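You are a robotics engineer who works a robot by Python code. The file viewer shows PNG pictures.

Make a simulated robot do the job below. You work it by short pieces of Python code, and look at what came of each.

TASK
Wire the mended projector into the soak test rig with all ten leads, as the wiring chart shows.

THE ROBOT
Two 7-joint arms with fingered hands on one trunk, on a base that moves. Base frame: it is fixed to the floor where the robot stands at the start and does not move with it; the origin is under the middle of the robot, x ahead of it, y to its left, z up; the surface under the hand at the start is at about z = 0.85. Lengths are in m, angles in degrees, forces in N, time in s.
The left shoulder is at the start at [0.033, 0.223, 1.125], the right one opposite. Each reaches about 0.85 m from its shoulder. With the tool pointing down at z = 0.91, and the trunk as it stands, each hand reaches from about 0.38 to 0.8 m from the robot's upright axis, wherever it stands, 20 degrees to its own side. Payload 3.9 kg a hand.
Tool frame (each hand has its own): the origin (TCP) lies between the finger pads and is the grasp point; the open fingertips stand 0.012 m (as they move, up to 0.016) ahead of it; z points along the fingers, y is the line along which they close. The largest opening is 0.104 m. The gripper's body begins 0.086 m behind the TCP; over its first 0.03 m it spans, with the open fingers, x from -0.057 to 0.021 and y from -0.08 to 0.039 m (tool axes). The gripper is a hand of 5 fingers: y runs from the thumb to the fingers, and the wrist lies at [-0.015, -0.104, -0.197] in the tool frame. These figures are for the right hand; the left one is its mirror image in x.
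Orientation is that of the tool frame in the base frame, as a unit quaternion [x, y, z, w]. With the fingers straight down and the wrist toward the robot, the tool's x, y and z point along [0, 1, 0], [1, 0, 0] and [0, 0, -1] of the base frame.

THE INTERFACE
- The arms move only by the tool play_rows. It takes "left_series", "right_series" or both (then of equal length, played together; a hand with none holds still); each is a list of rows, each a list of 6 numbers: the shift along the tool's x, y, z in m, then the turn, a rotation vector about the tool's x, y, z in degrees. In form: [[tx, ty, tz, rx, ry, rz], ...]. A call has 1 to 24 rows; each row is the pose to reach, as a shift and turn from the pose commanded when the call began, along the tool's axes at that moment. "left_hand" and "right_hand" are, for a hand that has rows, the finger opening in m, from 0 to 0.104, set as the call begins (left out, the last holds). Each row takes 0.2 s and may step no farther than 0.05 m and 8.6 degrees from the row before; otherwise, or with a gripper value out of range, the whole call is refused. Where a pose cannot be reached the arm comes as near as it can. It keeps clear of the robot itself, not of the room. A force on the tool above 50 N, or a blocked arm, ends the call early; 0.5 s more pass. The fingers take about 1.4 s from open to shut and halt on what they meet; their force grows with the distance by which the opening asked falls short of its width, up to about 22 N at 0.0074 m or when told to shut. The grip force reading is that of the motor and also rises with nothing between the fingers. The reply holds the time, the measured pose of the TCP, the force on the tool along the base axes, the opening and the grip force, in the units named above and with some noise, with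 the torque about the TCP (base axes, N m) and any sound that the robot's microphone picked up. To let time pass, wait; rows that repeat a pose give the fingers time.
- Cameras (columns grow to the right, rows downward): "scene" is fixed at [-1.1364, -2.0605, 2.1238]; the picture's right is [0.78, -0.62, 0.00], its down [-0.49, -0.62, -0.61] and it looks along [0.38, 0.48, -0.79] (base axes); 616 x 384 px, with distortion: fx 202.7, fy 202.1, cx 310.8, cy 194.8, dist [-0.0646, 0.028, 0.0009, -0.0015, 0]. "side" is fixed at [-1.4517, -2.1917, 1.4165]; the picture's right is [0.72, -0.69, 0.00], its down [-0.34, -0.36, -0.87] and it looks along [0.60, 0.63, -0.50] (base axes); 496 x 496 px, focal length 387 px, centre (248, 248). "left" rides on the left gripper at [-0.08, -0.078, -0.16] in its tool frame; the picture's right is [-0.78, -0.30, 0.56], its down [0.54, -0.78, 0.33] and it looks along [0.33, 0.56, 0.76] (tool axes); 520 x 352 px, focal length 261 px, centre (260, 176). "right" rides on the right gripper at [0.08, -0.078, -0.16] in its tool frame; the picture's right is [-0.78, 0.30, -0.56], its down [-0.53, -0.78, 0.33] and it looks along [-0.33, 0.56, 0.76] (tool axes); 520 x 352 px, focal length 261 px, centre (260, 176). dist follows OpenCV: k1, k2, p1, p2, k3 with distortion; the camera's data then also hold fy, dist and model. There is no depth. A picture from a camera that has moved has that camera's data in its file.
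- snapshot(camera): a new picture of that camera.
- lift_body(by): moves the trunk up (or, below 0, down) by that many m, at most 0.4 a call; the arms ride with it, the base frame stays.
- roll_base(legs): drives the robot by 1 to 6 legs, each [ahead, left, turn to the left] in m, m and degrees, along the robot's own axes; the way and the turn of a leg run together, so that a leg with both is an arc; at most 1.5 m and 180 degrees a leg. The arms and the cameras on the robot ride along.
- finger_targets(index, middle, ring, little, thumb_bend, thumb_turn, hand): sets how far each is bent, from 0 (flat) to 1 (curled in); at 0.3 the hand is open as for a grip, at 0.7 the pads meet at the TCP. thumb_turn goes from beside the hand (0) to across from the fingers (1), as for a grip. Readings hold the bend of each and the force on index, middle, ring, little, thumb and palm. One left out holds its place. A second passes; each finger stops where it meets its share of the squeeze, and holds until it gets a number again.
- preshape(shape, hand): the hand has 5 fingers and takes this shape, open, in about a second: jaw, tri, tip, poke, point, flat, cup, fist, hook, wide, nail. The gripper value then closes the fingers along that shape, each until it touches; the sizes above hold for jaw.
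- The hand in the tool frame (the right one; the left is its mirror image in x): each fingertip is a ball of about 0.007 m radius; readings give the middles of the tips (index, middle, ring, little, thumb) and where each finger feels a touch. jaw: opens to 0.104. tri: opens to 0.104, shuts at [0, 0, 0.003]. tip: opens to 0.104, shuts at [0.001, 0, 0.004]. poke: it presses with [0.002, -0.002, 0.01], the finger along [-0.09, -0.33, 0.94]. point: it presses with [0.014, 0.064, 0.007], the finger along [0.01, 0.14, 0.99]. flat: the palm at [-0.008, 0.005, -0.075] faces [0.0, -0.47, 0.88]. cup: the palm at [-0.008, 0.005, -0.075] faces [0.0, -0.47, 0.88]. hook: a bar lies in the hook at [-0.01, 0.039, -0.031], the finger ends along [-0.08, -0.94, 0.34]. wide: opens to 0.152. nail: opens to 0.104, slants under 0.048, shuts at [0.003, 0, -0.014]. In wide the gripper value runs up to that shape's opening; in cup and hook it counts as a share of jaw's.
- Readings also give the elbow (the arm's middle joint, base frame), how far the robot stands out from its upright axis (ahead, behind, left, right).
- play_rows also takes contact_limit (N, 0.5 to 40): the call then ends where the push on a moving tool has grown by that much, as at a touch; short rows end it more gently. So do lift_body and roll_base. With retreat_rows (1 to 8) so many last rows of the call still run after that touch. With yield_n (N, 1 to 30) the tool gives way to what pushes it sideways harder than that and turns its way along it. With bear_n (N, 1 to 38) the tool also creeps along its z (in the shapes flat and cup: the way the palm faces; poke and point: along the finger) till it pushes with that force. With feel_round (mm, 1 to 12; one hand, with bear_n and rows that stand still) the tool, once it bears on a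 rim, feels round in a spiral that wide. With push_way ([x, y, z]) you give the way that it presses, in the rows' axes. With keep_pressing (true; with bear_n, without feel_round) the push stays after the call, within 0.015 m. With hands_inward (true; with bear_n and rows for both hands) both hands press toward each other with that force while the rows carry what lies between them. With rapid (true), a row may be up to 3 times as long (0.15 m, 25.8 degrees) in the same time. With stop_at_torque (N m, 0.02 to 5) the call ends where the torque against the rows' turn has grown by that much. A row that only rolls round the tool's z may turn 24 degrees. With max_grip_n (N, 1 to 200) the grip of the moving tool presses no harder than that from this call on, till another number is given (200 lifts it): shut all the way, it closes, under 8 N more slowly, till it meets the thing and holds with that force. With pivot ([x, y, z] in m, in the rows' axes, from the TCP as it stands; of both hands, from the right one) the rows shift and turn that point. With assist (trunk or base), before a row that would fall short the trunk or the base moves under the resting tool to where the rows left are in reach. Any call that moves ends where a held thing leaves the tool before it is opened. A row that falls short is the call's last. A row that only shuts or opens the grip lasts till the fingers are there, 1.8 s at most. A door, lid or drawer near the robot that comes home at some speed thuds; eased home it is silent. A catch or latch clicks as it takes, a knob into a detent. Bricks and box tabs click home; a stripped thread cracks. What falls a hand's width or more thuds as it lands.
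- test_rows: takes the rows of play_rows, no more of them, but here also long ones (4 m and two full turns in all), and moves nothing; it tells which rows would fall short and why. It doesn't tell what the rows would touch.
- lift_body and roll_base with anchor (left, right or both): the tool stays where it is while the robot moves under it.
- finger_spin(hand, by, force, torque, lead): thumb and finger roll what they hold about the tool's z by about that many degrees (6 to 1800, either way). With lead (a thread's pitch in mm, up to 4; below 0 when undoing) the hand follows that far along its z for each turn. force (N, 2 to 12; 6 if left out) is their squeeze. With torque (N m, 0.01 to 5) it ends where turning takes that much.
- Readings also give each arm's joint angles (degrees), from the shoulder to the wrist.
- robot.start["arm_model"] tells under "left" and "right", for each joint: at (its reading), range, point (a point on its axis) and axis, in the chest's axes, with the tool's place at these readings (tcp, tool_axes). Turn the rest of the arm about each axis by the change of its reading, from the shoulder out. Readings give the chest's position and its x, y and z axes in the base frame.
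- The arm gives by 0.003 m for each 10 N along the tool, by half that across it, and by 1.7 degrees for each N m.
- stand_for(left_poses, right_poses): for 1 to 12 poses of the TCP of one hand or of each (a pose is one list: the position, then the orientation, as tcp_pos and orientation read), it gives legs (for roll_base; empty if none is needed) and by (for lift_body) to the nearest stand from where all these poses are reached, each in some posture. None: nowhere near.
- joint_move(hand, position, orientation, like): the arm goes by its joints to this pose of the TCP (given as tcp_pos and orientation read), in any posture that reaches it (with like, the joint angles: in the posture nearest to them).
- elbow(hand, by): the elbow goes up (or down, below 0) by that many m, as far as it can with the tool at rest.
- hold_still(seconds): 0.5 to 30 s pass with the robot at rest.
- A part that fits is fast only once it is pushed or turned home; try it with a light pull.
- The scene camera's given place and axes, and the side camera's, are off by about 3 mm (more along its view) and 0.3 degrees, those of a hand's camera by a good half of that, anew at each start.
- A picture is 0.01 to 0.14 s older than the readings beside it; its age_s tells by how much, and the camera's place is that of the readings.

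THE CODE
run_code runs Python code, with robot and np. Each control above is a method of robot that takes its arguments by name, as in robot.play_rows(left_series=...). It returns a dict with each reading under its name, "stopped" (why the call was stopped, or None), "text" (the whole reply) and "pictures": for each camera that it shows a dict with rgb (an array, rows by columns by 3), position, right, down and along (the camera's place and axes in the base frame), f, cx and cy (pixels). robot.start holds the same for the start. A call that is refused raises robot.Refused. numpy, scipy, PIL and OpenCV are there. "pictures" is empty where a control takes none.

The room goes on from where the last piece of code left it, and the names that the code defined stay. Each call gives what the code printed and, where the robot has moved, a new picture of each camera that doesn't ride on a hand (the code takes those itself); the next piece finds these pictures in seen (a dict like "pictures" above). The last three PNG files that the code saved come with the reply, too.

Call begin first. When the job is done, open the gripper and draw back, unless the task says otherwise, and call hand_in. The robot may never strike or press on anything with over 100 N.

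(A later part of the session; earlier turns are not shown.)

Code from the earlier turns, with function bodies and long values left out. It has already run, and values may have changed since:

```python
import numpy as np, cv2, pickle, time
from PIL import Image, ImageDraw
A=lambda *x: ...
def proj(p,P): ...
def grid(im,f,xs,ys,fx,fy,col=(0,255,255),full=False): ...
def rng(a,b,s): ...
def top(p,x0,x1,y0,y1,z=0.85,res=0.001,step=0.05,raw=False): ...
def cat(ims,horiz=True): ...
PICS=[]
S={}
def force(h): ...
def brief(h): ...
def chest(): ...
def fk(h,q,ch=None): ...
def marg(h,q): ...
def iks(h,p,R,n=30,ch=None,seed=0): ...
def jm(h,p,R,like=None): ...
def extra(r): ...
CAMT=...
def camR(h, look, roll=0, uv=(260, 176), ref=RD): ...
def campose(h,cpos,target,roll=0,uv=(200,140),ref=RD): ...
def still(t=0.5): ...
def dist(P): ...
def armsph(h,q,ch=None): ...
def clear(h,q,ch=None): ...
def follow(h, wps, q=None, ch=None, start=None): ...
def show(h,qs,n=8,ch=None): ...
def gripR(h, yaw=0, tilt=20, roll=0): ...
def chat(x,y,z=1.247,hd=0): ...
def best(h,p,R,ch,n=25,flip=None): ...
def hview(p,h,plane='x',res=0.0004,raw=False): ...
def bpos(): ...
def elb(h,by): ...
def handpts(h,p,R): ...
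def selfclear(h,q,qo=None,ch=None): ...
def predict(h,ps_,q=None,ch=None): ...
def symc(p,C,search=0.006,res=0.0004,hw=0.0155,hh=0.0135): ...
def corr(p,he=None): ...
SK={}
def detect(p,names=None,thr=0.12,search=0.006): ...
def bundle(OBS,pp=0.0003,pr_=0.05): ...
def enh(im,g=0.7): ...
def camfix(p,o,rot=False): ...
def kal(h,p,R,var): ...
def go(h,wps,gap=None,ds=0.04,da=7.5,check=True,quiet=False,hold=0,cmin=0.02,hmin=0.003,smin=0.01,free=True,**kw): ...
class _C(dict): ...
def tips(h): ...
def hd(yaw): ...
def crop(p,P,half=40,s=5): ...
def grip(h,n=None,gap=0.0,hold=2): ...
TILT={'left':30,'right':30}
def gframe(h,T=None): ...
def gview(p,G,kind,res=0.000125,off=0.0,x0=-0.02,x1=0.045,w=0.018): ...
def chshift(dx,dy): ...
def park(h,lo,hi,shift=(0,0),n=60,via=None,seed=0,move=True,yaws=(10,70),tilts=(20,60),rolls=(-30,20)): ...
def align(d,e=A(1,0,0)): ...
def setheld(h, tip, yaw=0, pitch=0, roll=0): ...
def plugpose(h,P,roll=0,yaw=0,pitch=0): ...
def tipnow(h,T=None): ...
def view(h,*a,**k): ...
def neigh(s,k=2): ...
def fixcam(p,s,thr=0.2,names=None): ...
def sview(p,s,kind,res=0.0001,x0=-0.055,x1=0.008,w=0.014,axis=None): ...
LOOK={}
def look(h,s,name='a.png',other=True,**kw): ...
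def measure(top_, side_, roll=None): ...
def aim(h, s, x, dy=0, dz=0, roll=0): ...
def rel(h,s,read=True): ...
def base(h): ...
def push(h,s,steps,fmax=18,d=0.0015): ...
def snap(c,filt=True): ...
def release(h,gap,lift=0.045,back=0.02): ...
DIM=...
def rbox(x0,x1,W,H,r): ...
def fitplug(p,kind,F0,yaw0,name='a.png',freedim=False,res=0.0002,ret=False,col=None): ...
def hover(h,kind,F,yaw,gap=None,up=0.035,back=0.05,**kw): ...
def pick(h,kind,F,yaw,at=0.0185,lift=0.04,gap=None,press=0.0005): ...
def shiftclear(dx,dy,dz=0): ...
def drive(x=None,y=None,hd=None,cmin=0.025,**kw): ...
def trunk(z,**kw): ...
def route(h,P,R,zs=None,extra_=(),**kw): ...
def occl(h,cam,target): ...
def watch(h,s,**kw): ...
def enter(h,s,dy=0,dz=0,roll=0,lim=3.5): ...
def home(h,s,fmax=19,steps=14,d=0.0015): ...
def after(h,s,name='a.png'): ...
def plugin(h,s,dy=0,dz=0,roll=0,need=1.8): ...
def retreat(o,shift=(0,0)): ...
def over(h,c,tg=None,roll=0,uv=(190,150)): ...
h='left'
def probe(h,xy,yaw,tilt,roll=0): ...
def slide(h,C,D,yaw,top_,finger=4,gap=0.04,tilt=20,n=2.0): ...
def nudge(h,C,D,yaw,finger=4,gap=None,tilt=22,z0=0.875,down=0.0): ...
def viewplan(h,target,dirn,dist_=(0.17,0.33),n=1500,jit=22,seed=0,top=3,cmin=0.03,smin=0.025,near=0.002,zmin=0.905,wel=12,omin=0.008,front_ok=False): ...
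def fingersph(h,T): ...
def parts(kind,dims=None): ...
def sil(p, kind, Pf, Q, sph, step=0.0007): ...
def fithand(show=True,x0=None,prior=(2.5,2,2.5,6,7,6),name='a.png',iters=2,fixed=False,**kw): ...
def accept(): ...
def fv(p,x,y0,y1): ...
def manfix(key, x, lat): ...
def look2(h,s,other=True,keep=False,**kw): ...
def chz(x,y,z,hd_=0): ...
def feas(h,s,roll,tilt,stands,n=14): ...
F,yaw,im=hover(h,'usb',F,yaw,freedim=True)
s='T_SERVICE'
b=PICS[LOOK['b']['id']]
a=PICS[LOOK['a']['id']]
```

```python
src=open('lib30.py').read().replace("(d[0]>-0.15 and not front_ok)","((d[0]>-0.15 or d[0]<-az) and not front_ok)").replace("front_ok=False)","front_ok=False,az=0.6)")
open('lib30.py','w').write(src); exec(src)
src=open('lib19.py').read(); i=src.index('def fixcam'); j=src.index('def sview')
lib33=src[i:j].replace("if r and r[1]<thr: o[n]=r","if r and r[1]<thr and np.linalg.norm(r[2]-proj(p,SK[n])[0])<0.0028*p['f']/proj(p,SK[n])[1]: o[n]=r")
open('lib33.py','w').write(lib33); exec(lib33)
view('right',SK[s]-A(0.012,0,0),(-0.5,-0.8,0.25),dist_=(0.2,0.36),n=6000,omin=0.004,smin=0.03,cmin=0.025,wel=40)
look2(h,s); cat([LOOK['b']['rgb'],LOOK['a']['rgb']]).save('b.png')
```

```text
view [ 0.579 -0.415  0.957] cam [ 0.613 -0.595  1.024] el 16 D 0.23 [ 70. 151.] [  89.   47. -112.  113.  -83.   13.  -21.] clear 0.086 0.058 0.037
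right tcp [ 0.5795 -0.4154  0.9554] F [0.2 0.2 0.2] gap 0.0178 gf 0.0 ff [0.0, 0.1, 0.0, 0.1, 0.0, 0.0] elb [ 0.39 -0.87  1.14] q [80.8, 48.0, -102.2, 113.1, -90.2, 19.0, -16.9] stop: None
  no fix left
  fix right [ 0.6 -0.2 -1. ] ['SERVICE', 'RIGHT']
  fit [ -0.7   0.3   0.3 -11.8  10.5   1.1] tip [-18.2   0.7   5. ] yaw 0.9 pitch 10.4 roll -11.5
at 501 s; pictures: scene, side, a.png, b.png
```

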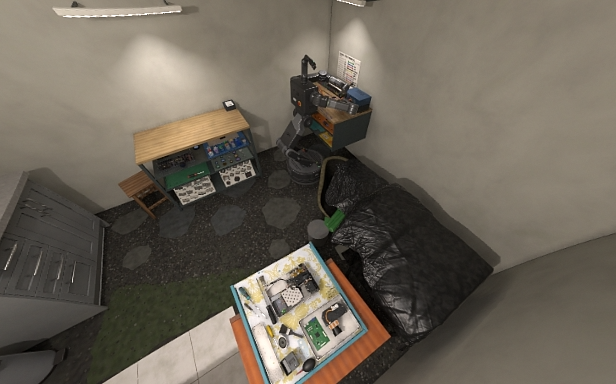

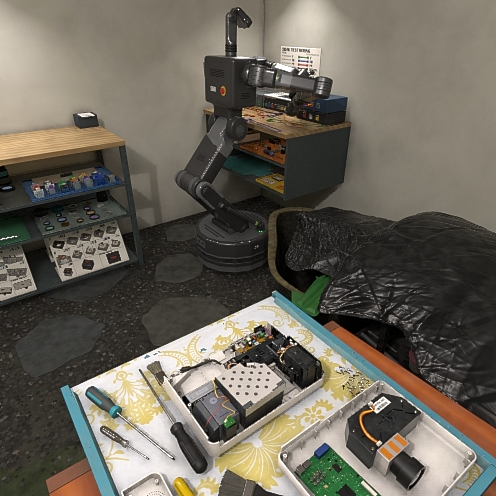

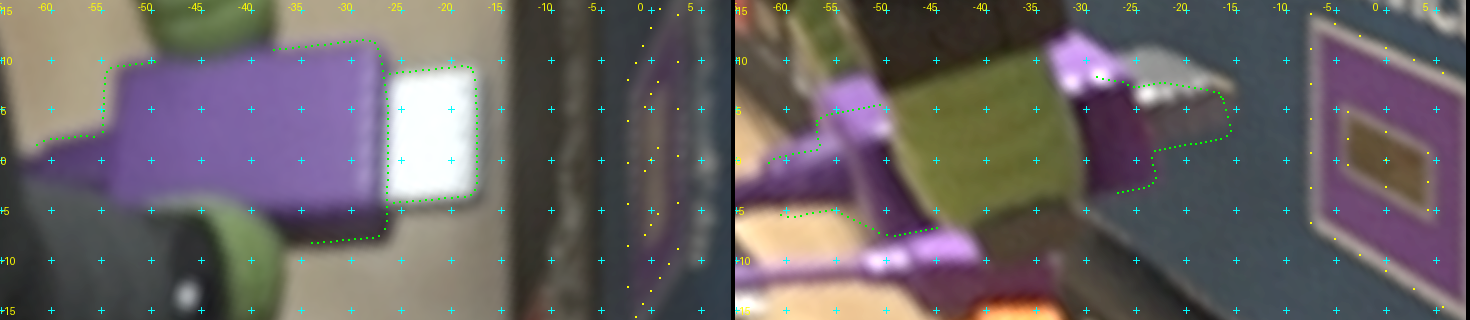

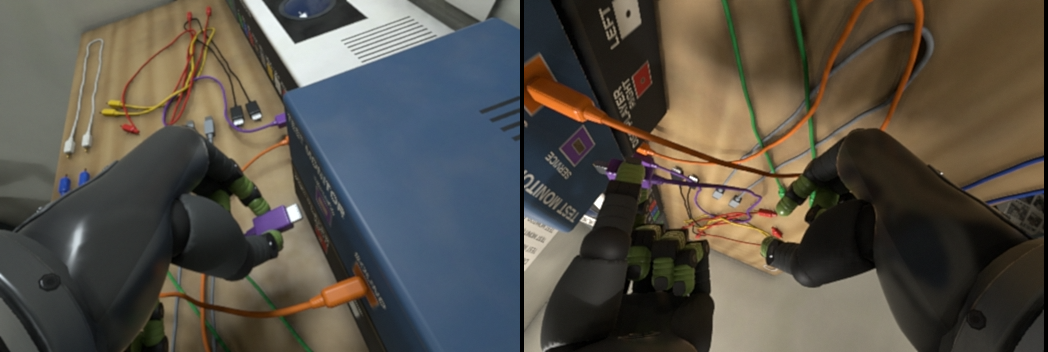

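```python
fithand(x0=[-0.7,0,2,0,13,0],prior=(2.5,2,3,2.5,15,6),iters=2)
```

```text
fit [-0.9 -0.6  2.4  1.8 13.   0. ] tip [-18.6  -0.5   8. ] yaw -0.1 pitch 12.8 roll 1.8
at 501 s; pictures: a.png
```

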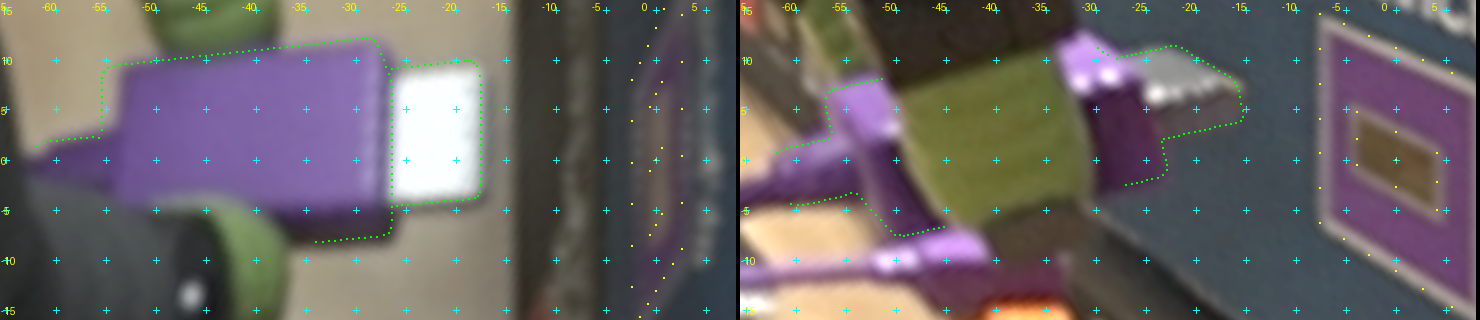

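```python
DIM['usb']=(0.0275,0.016,0.0105,0.009,0.012,0.0048)
fithand(x0=[-0.9,-0.6,2.0,1,13,0],fixed=True,show=False); accept()
go(h,aim(h,s,-18)); go(h,aim(h,s,-10)); look2(h,s,keep=True,prior=(1.5,1.5,1.5,2.5,5,4))
```

```text
fit [-0.9 -0.6  2.   1.  13.   0. ] tip [-18.6  -0.6   7.6] yaw -0.2 pitch 12.8 roll 1.1
  in grip [27.3 -0.6  0. ] off [0.2 0.  0.2]
left tcp [ 0.6872 -0.4009  0.9669] F [ 0.9 -1.  -0.3] gap 0.0122 gf 10.3 ff [9.4, 0.0, 0.0, 0.0, 9.2, 0.0] elb [ 0.47 -0.24  1.19] q [93.6, -5.6, -98.7, 58.1, -110.2, 110.4, -26.7] stop: None
left tcp [ 0.6958 -0.4005  0.9661] F [ 0.4  1.  -0.6] gap 0.0122 gf 9.6 ff [9.4, 0.0, 0.0, 0.0, 9.1, 0.1] elb [ 0.47 -0.25  1.19] q [93.6, -6.7, -99.1, 54.9, -110.6, 109.4, -28.8] stop: None
  no fix left
  fit [-0.4 -0.1  0.6 -0.1  2.8  0.5] tip [-10.4   0.1   1.8] yaw 0.5 pitch 2.7 roll -0.0
at 503 s; pictures: scene, side, a.png
```

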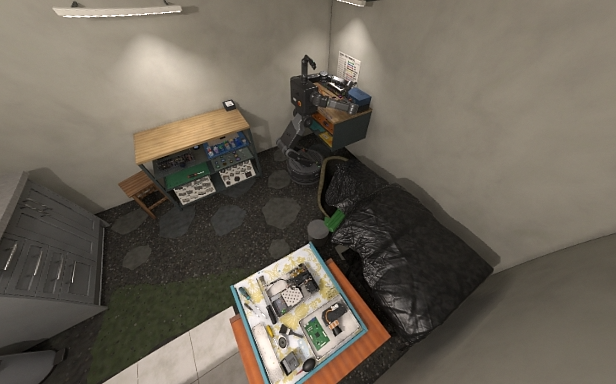

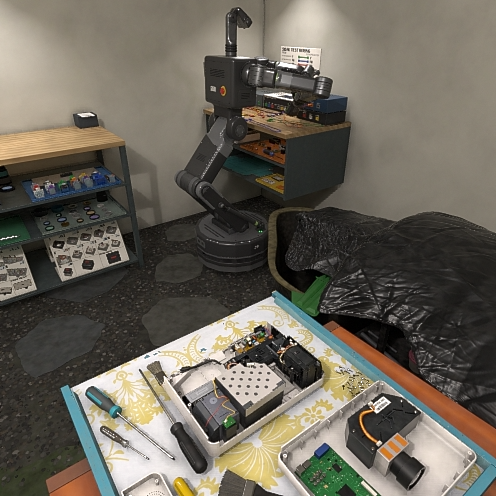

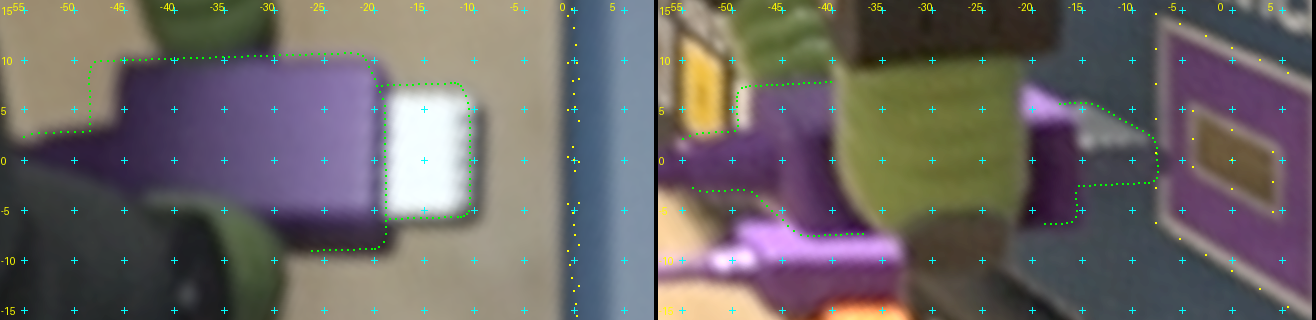

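```python
fithand(x0=[0.6,-0.3,0.4,0,2.8,0.5],fixed=True,show=False); accept()
plugin(h,s,dz=-0.2,need=1.5)
```

```text
fit [ 0.6 -0.3  0.4  0.   2.8  0.5] tip [-9.5 -0.1  1.6] yaw 0.5 pitch 2.7 roll 0.1
  in grip [27.5 -0.7  1.5] off [0.2 0.  0.2]
  >> stopped in row 9 (left hand): the force on the tool changed by as much as was asked; the commanded pose now lies on the row's line, as far along as the tool got
left tcp [ 0.7079 -0.3993  0.966 ] F [-3.6  1.3  0.4] gap 0.0112 gf 19.2 ff [16.9, 0.0, 0.0, 0.0, 16.0, 0.0] elb [ 0.47 -0.26  1.19] q [93.2, -9.6, -99.6, 46.4, -110.2, 108.1, -35.5] stop: stopped in row 9 (left hand): the force on the tool changed by as much as was asked; the commanded pose now lies on the row's line, as far along as the tool got
entered [2.  0.9 0.5] [-1.8  0.6  0.4]
0 read [2.7 1.6 0.2] F [-3.8  0.3  0.7] gf 22.0
1 read [3.1 1.2 0.2] F [-6.2  1.1  0.3] gf 21.8
2 read [ 4.3 -0.   0.6] F [-7.3  1.3  0.5] gf 21.4
3 read [ 6.  -0.4  1.8] F [-10.1   0.4   0.2] gf 21.9
4 read [ 6.5 -0.6  1.5] F [-11.8   2.   -0.2] gf 21.8
5 read [6.2 0.1 1.3] F [-11.6   2.6   1.8] gf 22.3
  >> heard: snap
6 read [10.  -1.1  0.7] F [-11.7  -0.4   1.1] gf 21.8
7 read [10.6 -1.3  0.8] F [-13.4   0.8   0.6] gf 21.6
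eased [ 0.8 -2.5  0.5]
left tcp [ 0.7131 -0.4     0.9659] F [ 0.5  0.2 -0.1] gap 0.0195 gf 0.0 ff [0.0, 0.0, 0.0, 0.1, 0.1, 0.0] elb [ 0.47 -0.27  1.19] q [93.3, -10.4, -99.9, 44.2, -110.3, 107.5, -36.9] stop: None
left tcp [ 0.6931 -0.399   1.0108] F [ 0.1 -0.3  0.2] gap 0.0195 gf 0.0 ff [0.0, 0.0, 0.0, 0.0, 0.0, 0.1] elb [ 0.47 -0.25  1.22] q [97.9, -6.9, -97.2, 53.2, -107.4, 113.0, -33.4] stop: None
  fix right [ 0.4 -0.8 -0.7] ['RIGHT']
at 522 s; pictures: scene, side, a.png
```

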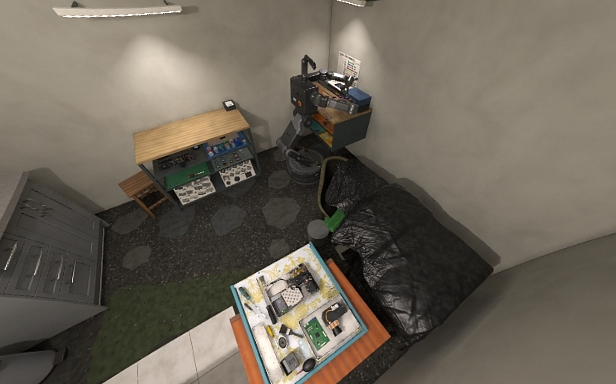

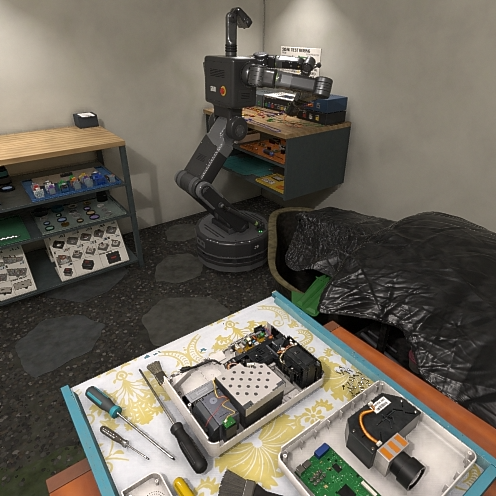

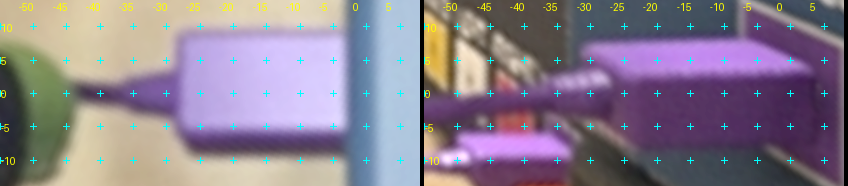

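```python
lib34=r'''
HP=np.array([(228,240),(240,195),(285,150),(320,121),(360,121),(425,160),(495,230),(520,232),(520,352),(352,352),(345,280),(285,295),(232,275)])
def mosaic(pics,x0,x1,y0,y1,z=0.853,res=0.0005,step=0.05):
    W=int((y1-y0)/res);H=int((x1-x0)/res); best_=np.zeros((H,W)); out=np.zeros((H,W,3),'u1')
    i,j=np.meshgrid(np.arange(W),np.arange(H)); P=np.dstack([x1-j*res,y1-i*res,np.full((H,W),z)])
    for p in pics:
        m=np.full((352,520),255,'u1'); hp=HP.copy()
        if p['cam']=='left': hp[:,0]=520-hp[:,0]
        cv2.fillPoly(m,[hp.astype('i4')],0); m[:2]=0;m[-2:]=0;m[:,:2]=0;m[:,-2:]=0
        uv,d=proj(p,P); mm=cv2.remap(m,uv[...,0].astype('f4'),uv[...,1].astype('f4'),cv2.INTER_NEAREST)
        w=(mm>0)*(d>0)/np.linalg.norm(P-p['position'],axis=2)
        im=top(p,x0,x1,y0,y1,z,res,raw=True).astype('f4'); ok=w>0
        if ok.sum()<100: continue
        im=np.clip(im*165/np.median(im[ok][:,0]),0,255).astype('u1'); k=w>best_; out[k]=im[k]; best_[k]=w[k]
    return grid(out,'%.2f',rng(y0,y1,step),rng(x0,x1,step),lambda y:(y1-y)/res,lambda x:(x1-x)/res)
def overs(h,cs,uv=(170,170),roll=0):
    o=[]
    for c in cs:
        for ro in (roll,roll-25,roll+25):
            try:
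                P,R=campose(h,c,(c[0]+0.03,c[1],0.85),roll=ro,uv=uv); go(h,(P,R),quiet=True); still(); o.append(snap(h)); break
            except RuntimeError as e: pass
    return o
'''
open('lib34.py','w').write(lib34); exec(lib34)
p0,R0=base('right'); park('right',(0.55,-0.72,1.05),(0.66,-0.6,1.2),via=[(p0+A(-0.03,-0.08,0.03),None)],yaws=(40,90),tilts=(20,60),rolls=(-30,20))
go(h,[(A(0.66,-0.3,1.06),gripR(h,-25,25)),(A(0.62,-0.15,1.08),gripR(h,-60,25))],gap=0.005)
drive(0.12,-0.3)
M=overs('left',[(0.6,-0.12,1.14),(0.6,0.0,1.12),(0.62,0.12,1.12),(0.5,-0.02,1.12)])
mosaic(M,0.4,0.8,-0.3,0.3,res=0.0004).save('a.png')
```

```text
park 0.115 [ 0.6177 -0.674   1.1996] [ 101.   74.  -75.  102.  -68.   59. -132.]
right tcp [ 0.6165 -0.6742  1.1983] F [-0.7 -0.1 -0.2] gap 0.0178 gf 0.1 ff [0.1, 0.0, 0.0, 0.1, 0.0, 0.1] elb [ 0.26 -0.95  1.21] q [95.9, 74.1, -69.8, 102.8, -71.0, 59.3, -130.8] stop: None
left tcp [ 0.6188 -0.1475  1.0833] F [-1.4 -1.2 -0.3] gap 0.005 gf 0.0 ff [0.0, 0.0, 0.1, 0.1, 0.0, 0.0] elb [0.27 0.1  1.24] q [115.5, 68.2, -104.9, 120.3, -114.8, 65.7, -83.8] stop: None
base [ 0.1176 -0.2971  0.95  ] None [0.524, 0.364, 0.59, 0.601]
NOT MOVED: left hand would fall short: row 4 (row 4: joint 7 at its end (1 is at the shoulder); short by 0.027 m and 0.0 degrees; another posture of the arm reaches the last pose; with assist the robot looks for a place from which the rows are in reach)
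at 539 s; pictures: scene, side, a.png
```

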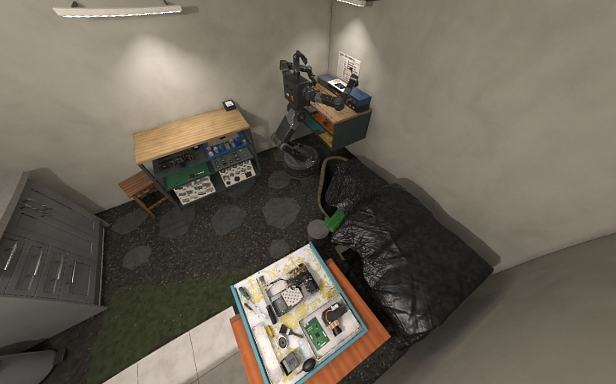

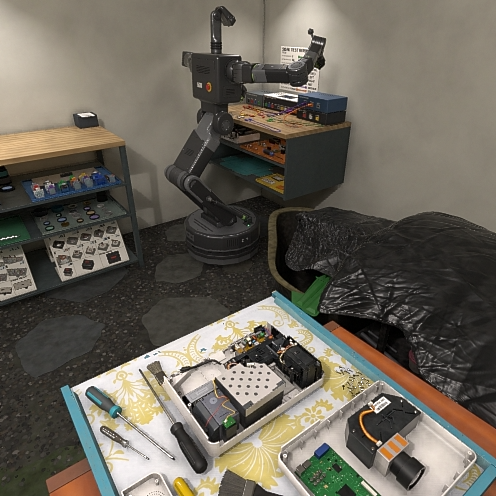

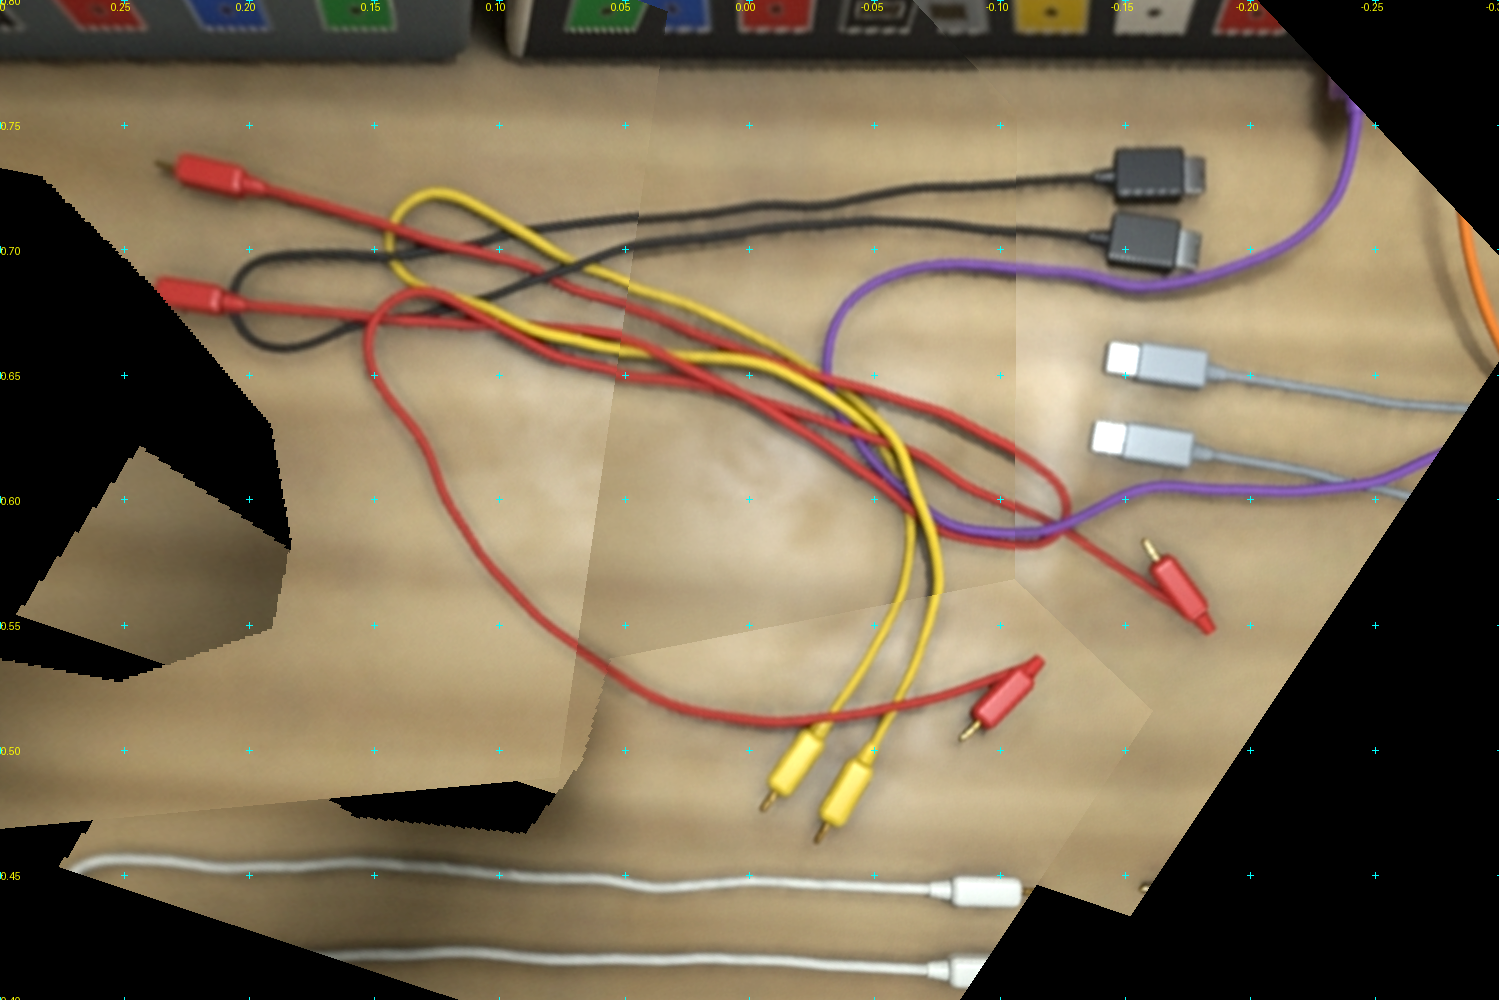

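```python
lib35=r'''
def jline(h,q1,q0=None,n=14):
    q0=A(S[h+'_joint angles']) if q0 is None else q0; cm=hm=sm=1; zl=9
    for t in np.linspace(0,1,n)[1:]:
        q=q0+(A(q1)-q0)*t; p,R=fk(h,q)[:2]; P,r=handpts(h,p,R)
        cm=min(cm,clear(h,q)); hm=min(hm,(dist(P)-r).min()); sm=min(sm,selfclear(h,q)); zl=min(zl,p[2])
    return np.round([cm,hm,sm,zl],3)
def jgo(h,q1):
    c=jline(h,q1); c0=clear(h,S[h+'_joint angles'])
    if c[0]<min(0.03,c0-0.003) or c[1]<0.06 or c[2]<0.03: raise RuntimeError('jgo clearance %s'%c)
    p,R=fk(h,A(q1))[:2]; return jm(h,p,R,like=q1)
WORK=A(105,58,-87,119,-113,75,-77)
TUCK=A(35,5,-5,125,-90,30,-20)
'''
open('lib35.py','w').write(lib35); exec(lib35)
brief('left'); brief('right')
for q in (TUCK,A(45,0,0,115,-100,40,-60),A(50,0,0,120,-110,20,-70),WORK):
    p,R,pts,_=fk('left',q); print(q,p,pts[3].round(2),pts[5].round(2),(p+R@CAMT['left'][0]).round(2),jline('left',q))
```

```text
left tcp [0.5159 0.0513 0.9408] F [-0.3 -0.  -1.2] gap 0.005 gf 0.0 ff [0.1, 0.0, 0.0, 0.1, 0.0, 0.1] elb [0.23 0.24 1.21] q [102.8, 74.6, -109.3, 112.3, -99.2, 66.3, -140.8] stop: None
right tcp [ 0.6021 -0.5529  1.2008] F [ 0.6 -0.9 -0.4] gap 0.0178 gf 0.0 ff [0.0, 0.0, 0.0, 0.0, 0.0, 0.0] elb [ 0.25 -0.83  1.21] q [93.7, 74.1, -68.1, 102.4, -70.7, 59.3, -131.7] stop: None
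[ 35.   5.  -5. 125. -90.  30. -20.] [ 0.5383 -0.1794  1.3882] [ 0.33 -0.05  0.93] [ 0.46 -0.08  1.2 ] [ 0.56 -0.08  1.22] [0.038 0.095 0.181 0.959]
[  45.    0.    0.  115. -100.   40.  -60.] [ 0.5707 -0.1879  1.4211] [ 0.37 -0.07  0.97] [ 0.5  -0.07  1.24] [ 0.57 -0.03  1.31] [0.057 0.102 0.181 0.966]
[  50.    0.    0.  120. -110.   20.  -70.] [ 0.5059 -0.1257  1.4984] [ 0.39 -0.07  0.99] [ 0.47 -0.07  1.28] [0.49 0.01 1.36] [0.059 0.107 0.186 0.97 ]
[ 105.   58.  -87.  119. -113.   75.  -77.] [ 0.6106 -0.1037  1.1221] [0.31 0.2  1.24] [ 0.47 -0.06  1.29] [ 0.55 -0.13  1.3 ] [0.05  0.089 0.396 0.953]
at 539 s; pictures: none, as the robot has not moved
```

```python
TUCK=A(55,3,-3,110,-105,40,-65)
go('left',(A(0.58,0.0,1.08),gripR('left',-65,28)))
jgo('left',TUCK)
drive(0.13,-0.14)
h='right'; TILT[h]=28
go(h,(A(0.63,-0.3,1.06),gripR(h,80,28)))
F,yaw,im=hover(h,'net',(0.657,-0.156),86,gap=0.024,freedim=True)
cat([im,top(PICS[-1],0.58,0.72,-0.22,-0.1,z=0.856,res=0.0003,step=0.01)]).save('a.png')
```

```text
left tcp [0.578  0.0024 1.0795] F [-0.7 -0.4  0. ] gap 0.005 gf 0.0 ff [0.0, 0.0, 0.0, 0.0, 0.0, 0.0] elb [0.21 0.24 1.21] q [107.7, 79.4, -96.9, 123.2, -111.5, 60.4, -95.9] stop: None
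left tcp [ 0.5769 -0.206   1.4669] F [-0.7 -0.2  1.1] gap 0.005 gf 0.1 ff [0.1, 0.1, 0.1, 0.0, 0.0, 0.0] elb [0.36 0.16 1.19] q [87.7, 49.0, -65.2, 110.1, -81.0, -18.5, -50.3] stop: None
Traceback (most recent call last):
  File "code95", line 5, in <module>
    drive(0.13,-0.14)
    ~~~~~^^^^^^^^^^^^
RuntimeError: drive clearance [-0.036  0.201]
at 544 s; pictures: scene, side
```

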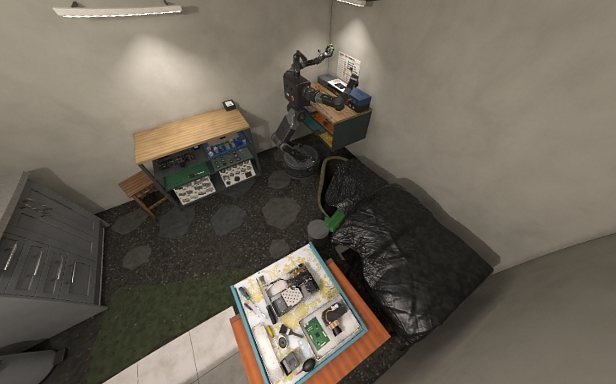

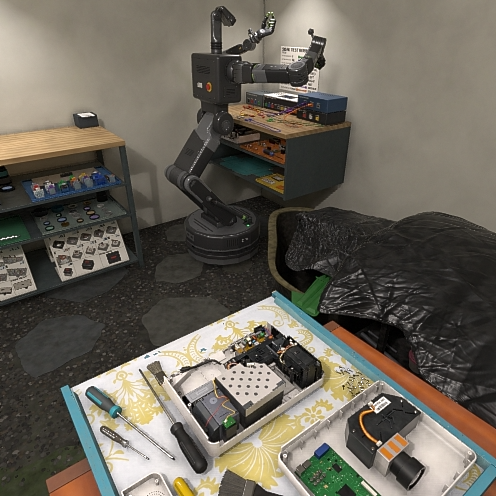

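```python
elb('left',-0.19)
print(shiftclear(0,0.16))
drive(0.13,-0.14)
h='right'; TILT[h]=28
go(h,(A(0.63,-0.3,1.06),gripR(h,80,28)))
F,yaw,im=hover(h,'net',(0.657,-0.156),86,gap=0.024,freedim=True)
cat([im,top(PICS[-1],0.58,0.72,-0.22,-0.1,z=0.856,res=0.0003,step=0.01)]).save('a.png')
```

```text
>> left hand out of reach, approached as far as the arm can: row 1
left tcp [ 0.576  -0.2071  1.4679] F [ 0.1 -0.1 -0.9] gap 0.005 gf 0.1 ff [0.0, 0.0, 0.0, 0.0, 0.1, 0.0] elb [0.38 0.13 1.11] q [70.3, 39.5, -40.8, 110.1, -58.6, -2.1, -83.5] stop: None
[np.float64(-0.0017579402078890527), np.float64(0.2066168064141542)]
Traceback (most recent call last):
  File "code96", line 4, in <module>
    drive(0.13,-0.14)
    ~~~~~^^^^^^^^^^^^
RuntimeError: drive clearance [0.001 0.201]
at 545 s; pictures: scene, side
```

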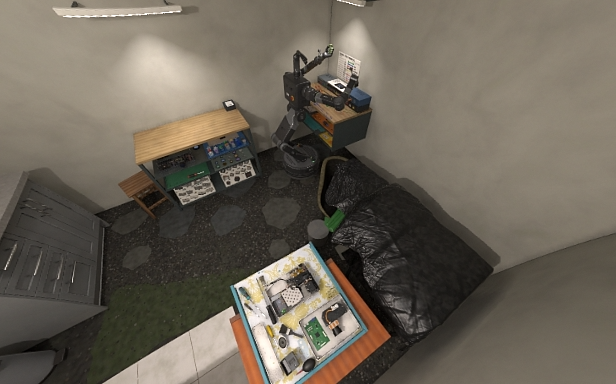

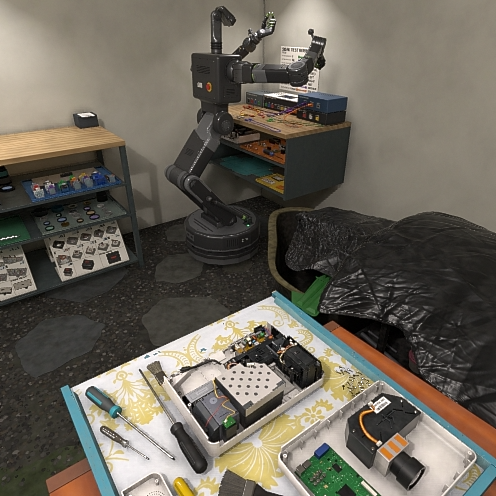

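```python
jgo('left',TUCK); print(shiftclear(0,0.16))
if shiftclear(0,0.16)[0]<0.06: elb('left',-0.09); print(shiftclear(0,0.16))
drive(0.13,-0.14)
h='right'; TILT[h]=28
go(h,(A(0.63,-0.3,1.06),gripR(h,80,28)))
F,yaw,im=hover(h,'net',(0.657,-0.156),86,gap=0.024,freedim=True)
cat([im,top(PICS[-1],0.58,0.72,-0.22,-0.1,z=0.856,res=0.0003,step=0.01)]).save('a.png')
```

```text
left tcp [ 0.5754 -0.2069  1.4679] F [-0.5 -0.9 -0.7] gap 0.005 gf 0.0 ff [0.0, 0.0, 0.0, 0.1, 0.1, 0.1] elb [0.36 0.17 1.19] q [86.9, 48.8, -64.2, 110.2, -80.6, -17.8, -51.0] stop: None
[np.float64(-0.03792090372454199), np.float64(0.2059167638720967)]
left tcp [ 0.5761 -0.2075  1.4678] F [-0.1 -0.3 -0.3] gap 0.005 gf 0.1 ff [0.1, 0.1, 0.1, 0.0, 0.0, 0.0] elb [0.38 0.13 1.11] q [69.1, 39.0, -39.7, 110.3, -48.0, -1.3, -94.8] stop: None
[np.float64(-0.0006858108258638862), np.float64(0.20692240730517802)]
Traceback (most recent call last):
  File "code97", line 4, in <module>
    drive(0.13,-0.14)
    ~~~~~^^^^^^^^^^^^
RuntimeError: drive clearance [0.002 0.201]
at 549 s; pictures: scene, side
```

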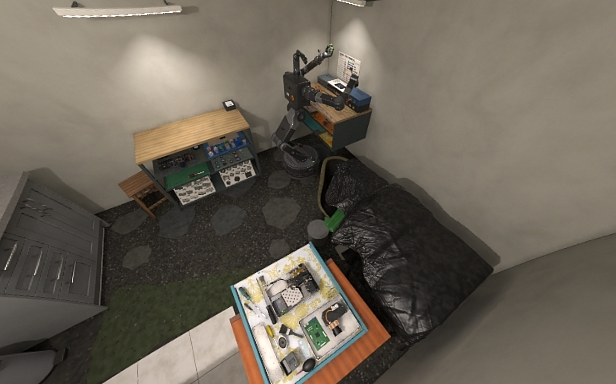

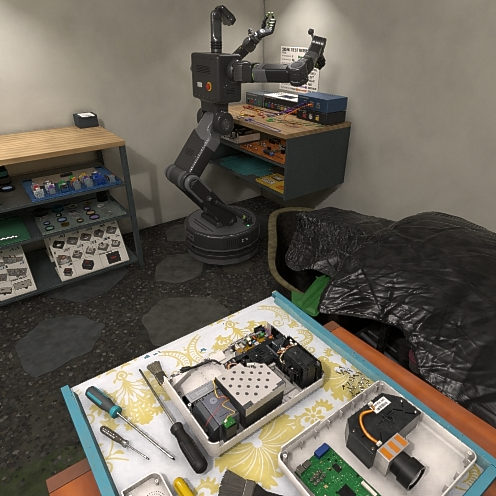

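```python
lib36=r'''
def jfollow(h,q1,n=6,**kw):
    q0=A(S[h+'_joint angles']); return go(h,[tuple(fk(h,q0+(A(q1)-q0)*t)[:2]) for t in np.linspace(0,1,n+1)[1:]],**kw)
'''
open('lib36.py','w').write(lib36); exec(lib36)
q=A(S['left_joint angles']); q[5]=55; jfollow('left',q)
elb('left',-0.1); print(shiftclear(0,0.16))
if shiftclear(0,0.16)[0]<0.08: elb('left',-0.04); print(shiftclear(0,0.16))
```

```text
left tcp [ 0.4585 -0.2878  1.3156] F [0.7 0.5 0.1] gap 0.005 gf 0.1 ff [0.0, 0.0, 0.0, 0.0, 0.0, 0.0] elb [0.37 0.14 1.13] q [72.4, 42.6, -45.3, 110.5, -42.2, 51.6, -99.3] stop: None
left tcp [ 0.459  -0.2877  1.3157] F [1.  0.4 0.5] gap 0.005 gf 0.1 ff [0.0, 0.0, 0.0, 0.1, 0.0, 0.0] elb [0.4  0.02 1.03] q [56.5, 17.3, -13.8, 110.5, -70.4, 78.0, -80.0] stop: None
[np.float64(0.10400073545110705), np.float64(0.2080416693021962)]
at 554 s; pictures: scene, side
```

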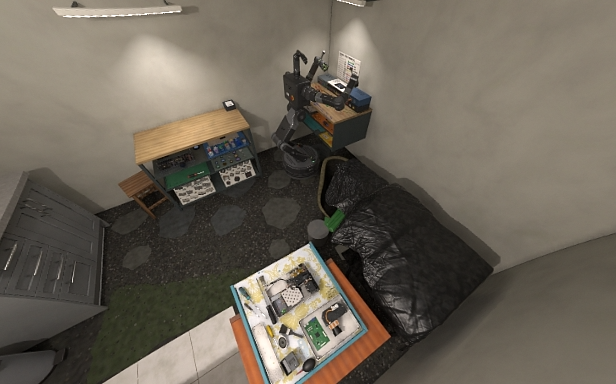

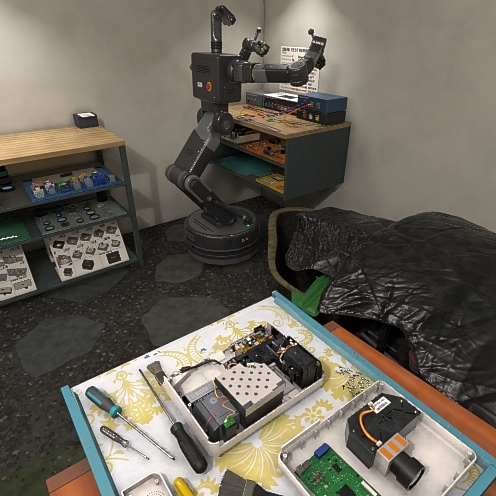

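```python
drive(0.13,-0.14)
h='right'; TILT[h]=28
go(h,(A(0.63,-0.3,1.03),gripR(h,80,28)))
F,yaw,im=hover(h,'net',(0.657,-0.156),86,gap=0.024,freedim=True)
cat([im,top(PICS[-1],0.58,0.72,-0.22,-0.1,z=0.856,res=0.0003,step=0.01)]).save('a.png')
```

```text
base [ 0.1333 -0.1446  0.75  ] None [0.524, 0.36, 0.381, 0.603]
right tcp [ 0.6304 -0.2979  1.029 ] F [-0.2 -0.3 -0.2] gap 0.0178 gf 0.0 ff [0.0, 0.0, 0.0, 0.0, 0.1, 0.0] elb [ 0.34 -0.64  1.18] q [84.7, 59.2, -82.1, 118.5, -122.8, 59.1, -92.5] stop: None
right tcp [ 0.6546 -0.2061  0.8982] F [ 0.4 -0.   0.4] gap 0.0228 gf 0.0 ff [0.1, 0.0, 0.0, 0.0, 0.0, 0.1] elb [ 0.4  -0.57  1.11] q [72.1, 42.0, -88.8, 105.0, -141.2, 49.5, -86.7] stop: None
  plug front [ 0.6557 -0.1554  0.8565] yaw 80.7 score 308 [ 1.5 -2.7]
at 561 s; pictures: scene, side, a.png
```

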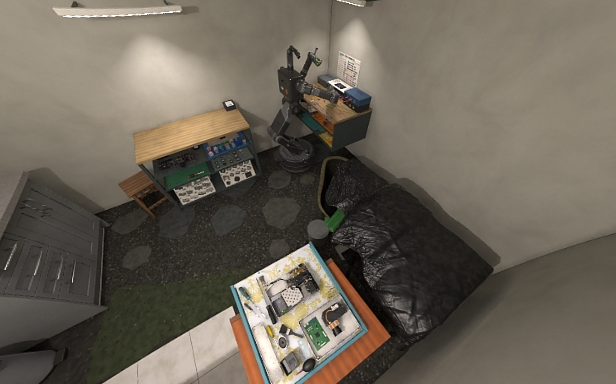

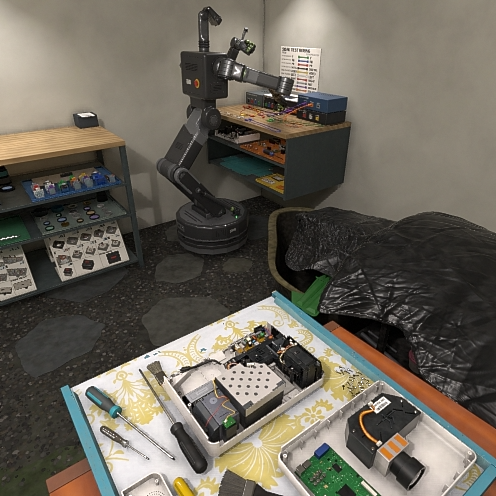

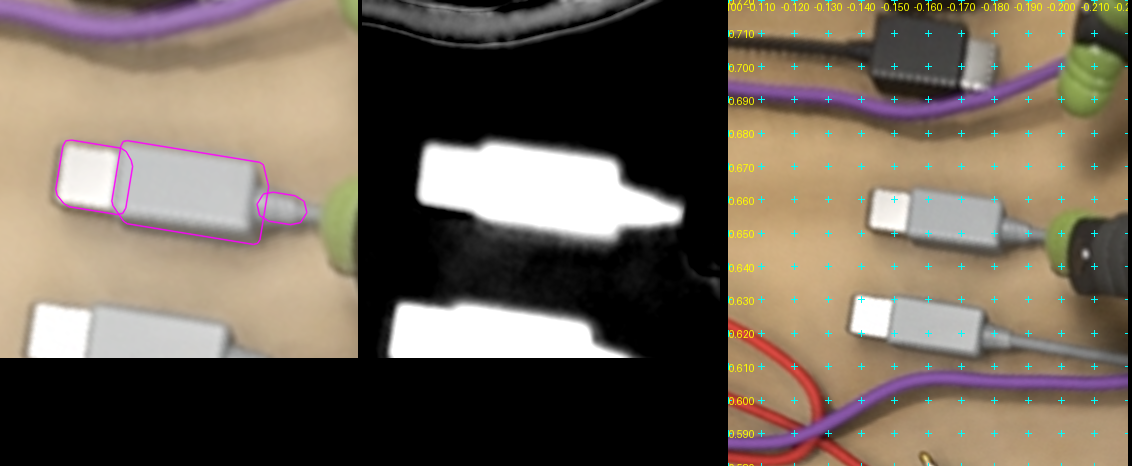

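```python
DIM['net']=(0.0265,0.014,0.011,0.0115,0.0117,0.008)
pick(h,'net',F+A(0.001,0,0),81.5,at=0.018,gap=0.0195,press=0.001).save('a.png'); print(S['right_fingertips'])
```

```text
>> stopped in row 9 (right hand): the force on the tool changed by as much as was asked; the commanded pose now lies on the row's line, as far along as the tool got
right tcp [ 0.6543 -0.1751  0.8624] F [-1.4  0.8  2.6] gap 0.0162 gf 0.1 ff [0.0, 0.0, 0.0, 0.0, 1.9, 0.0] elb [ 0.41 -0.53  1.08] q [67.0, 35.5, -88.4, 102.0, -150.9, 53.6, -77.9] stop: stopped in row 9 (right hand): the force on the tool changed by as much as was asked; the commanded pose now lies on the row's line, as far along as the tool got
right tcp [ 0.6536 -0.1756  0.8625] F [-0.9 -0.9  3.2] gap 0.0092 gf 5.7 ff [7.1, 0.1, 0.1, 0.1, 8.7, 0.0] elb [ 0.41 -0.54  1.08] q [66.9, 35.4, -88.4, 101.8, -151.0, 53.5, -77.9] stop: None
right tcp [ 0.6535 -0.1751  0.8625] F [-1.6 -0.4  2.2] gap 0.0056 gf 22.1 ff [22.2, 0.0, 0.1, 0.1, 23.6, 0.0] elb [ 0.41 -0.54  1.08] q [66.9, 35.4, -88.4, 101.8, -150.9, 53.4, -78.0] stop: None
right tcp [ 0.6533 -0.1751  0.9033] F [ 1.1  0.6 -0.5] gap 0.0062 gf 10.4 ff [11.0, 0.1, 0.0, 0.0, 11.1, 0.0] elb [ 0.41 -0.54  1.1 ] q [70.8, 36.3, -86.7, 105.6, -146.4, 58.1, -78.7] stop: None
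[[0.0035, 0.01, 0.0049], [-0.0071, -0.0023, -0.0591], [-0.0251, -0.0044, -0.066], [-0.0372, -0.0051, -0.0711], [0.0003, -0.0141, 0.003]]
at 572 s; pictures: scene, side, a.png
```

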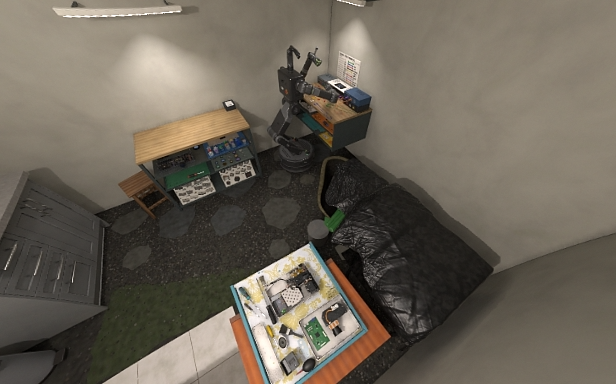

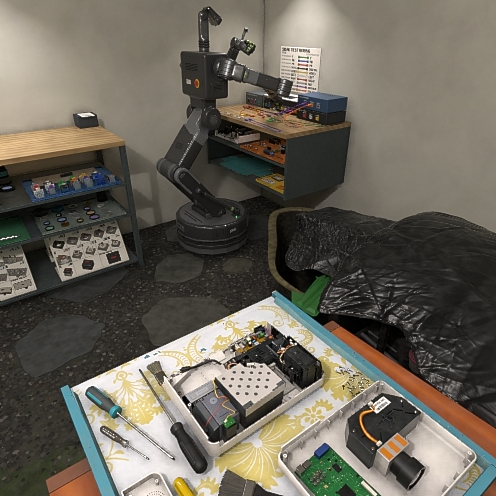

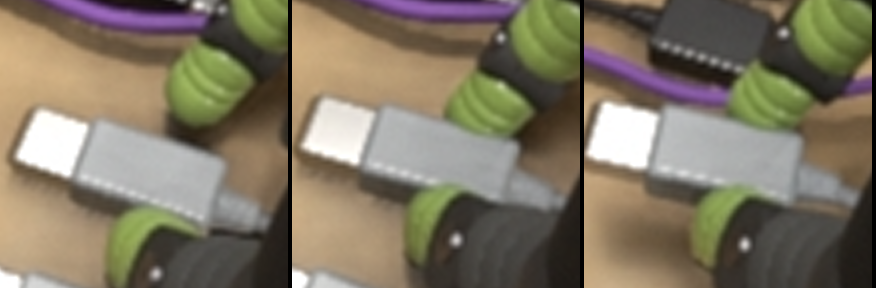

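```python
lib37=r'''
def watch(h,s,**kw):
    o='left' if h=='right' else 'right'; sg=1 if h=='right' else -1
    k=dict(dist_=(0.19,0.34),n=6000,omin=0.004,smin=0.03,cmin=0.028,wel=30); k.update(kw); d=k.pop('dirn',(-0.45,0.82*sg,0.25))
    return view(o,SK[s]-A(0.010,0,0),d,**k)
'''
open('lib37.py','w').write(lib37); exec(lib37)
s='T_NET'; LOOK.clear()
go(h,[(A(0.64,-0.2,1.02),gripR(h,75,28)),(A(0.62,-0.33,1.04),gripR(h,55,28))])
drive(0.13,-0.28)
route(h,*plugpose(h,SK[s]-A(0.045,0,0))); still(); b0=snap(h)
go(h,plugpose(h,SK[s]-A(0.02,0,0)))
watch(h,s); look2(h,s,prior=(2.5,2,2.5,3,10,10))
cat([b0['rgb'],LOOK['a']['rgb']]).save('b.png')
```

```text
right tcp [ 0.6201 -0.3313  1.0389] F [ 0.7  0.6 -1.1] gap 0.0058 gf 9.8 ff [10.5, 0.0, 0.0, 0.1, 10.6, 0.1] elb [ 0.35 -0.63  1.17] q [81.6, 57.6, -76.1, 126.4, -134.0, 83.0, -66.3] stop: None
base [ 0.129 -0.277  1.35 ] None [0.512, 0.361, 0.381, 0.558]
right tcp [ 0.6557 -0.5227  0.9645] F [-0.3  0.5 -1. ] gap 0.0051 gf 9.5 ff [14.0, 0.0, 0.0, 0.0, 14.0, 0.1] elb [ 0.42 -0.68  1.21] q [96.4, 37.5, -107.6, 105.7, -125.9, 103.0, -11.3] stop: None
right tcp [ 0.683  -0.5198  0.9666] F [0.3 0.  0.6] gap 0.0061 gf 10.0 ff [11.1, 0.0, 0.0, 0.0, 11.1, 0.1] elb [ 0.43 -0.67  1.21] q [96.1, 35.1, -107.4, 99.4, -126.3, 100.8, -14.4] stop: None
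view [ 0.548 -0.477  0.997] cam [ 0.617 -0.295  1.007] el 11 D 0.25 [74. 55.] [  31.    2.  -43.   93. -106.   54.  -49.] clear 0.035 0.074 0.030
left tcp [ 0.547  -0.4764  0.9964] F [-0.3 -0.9 -0.1] gap 0.005 gf 0.0 ff [0.0, 0.0, 0.0, 0.1, 0.0, 0.0] elb [ 0.34 -0.02  0.93] q [36.1, 7.4, -50.8, 93.2, -100.7, 45.8, -46.8] stop: None
  fix right [0.7 0.3 0. ] ['VIDEO']
  no fix left
  fit [ 1.3  0.1 -0.1  1.   8.  -2.7] tip [-18.1  -0.4   3.1] yaw -2.6 pitch 8.1 roll 0.9
at 585 s; pictures: scene, side, a.png, b.png
```

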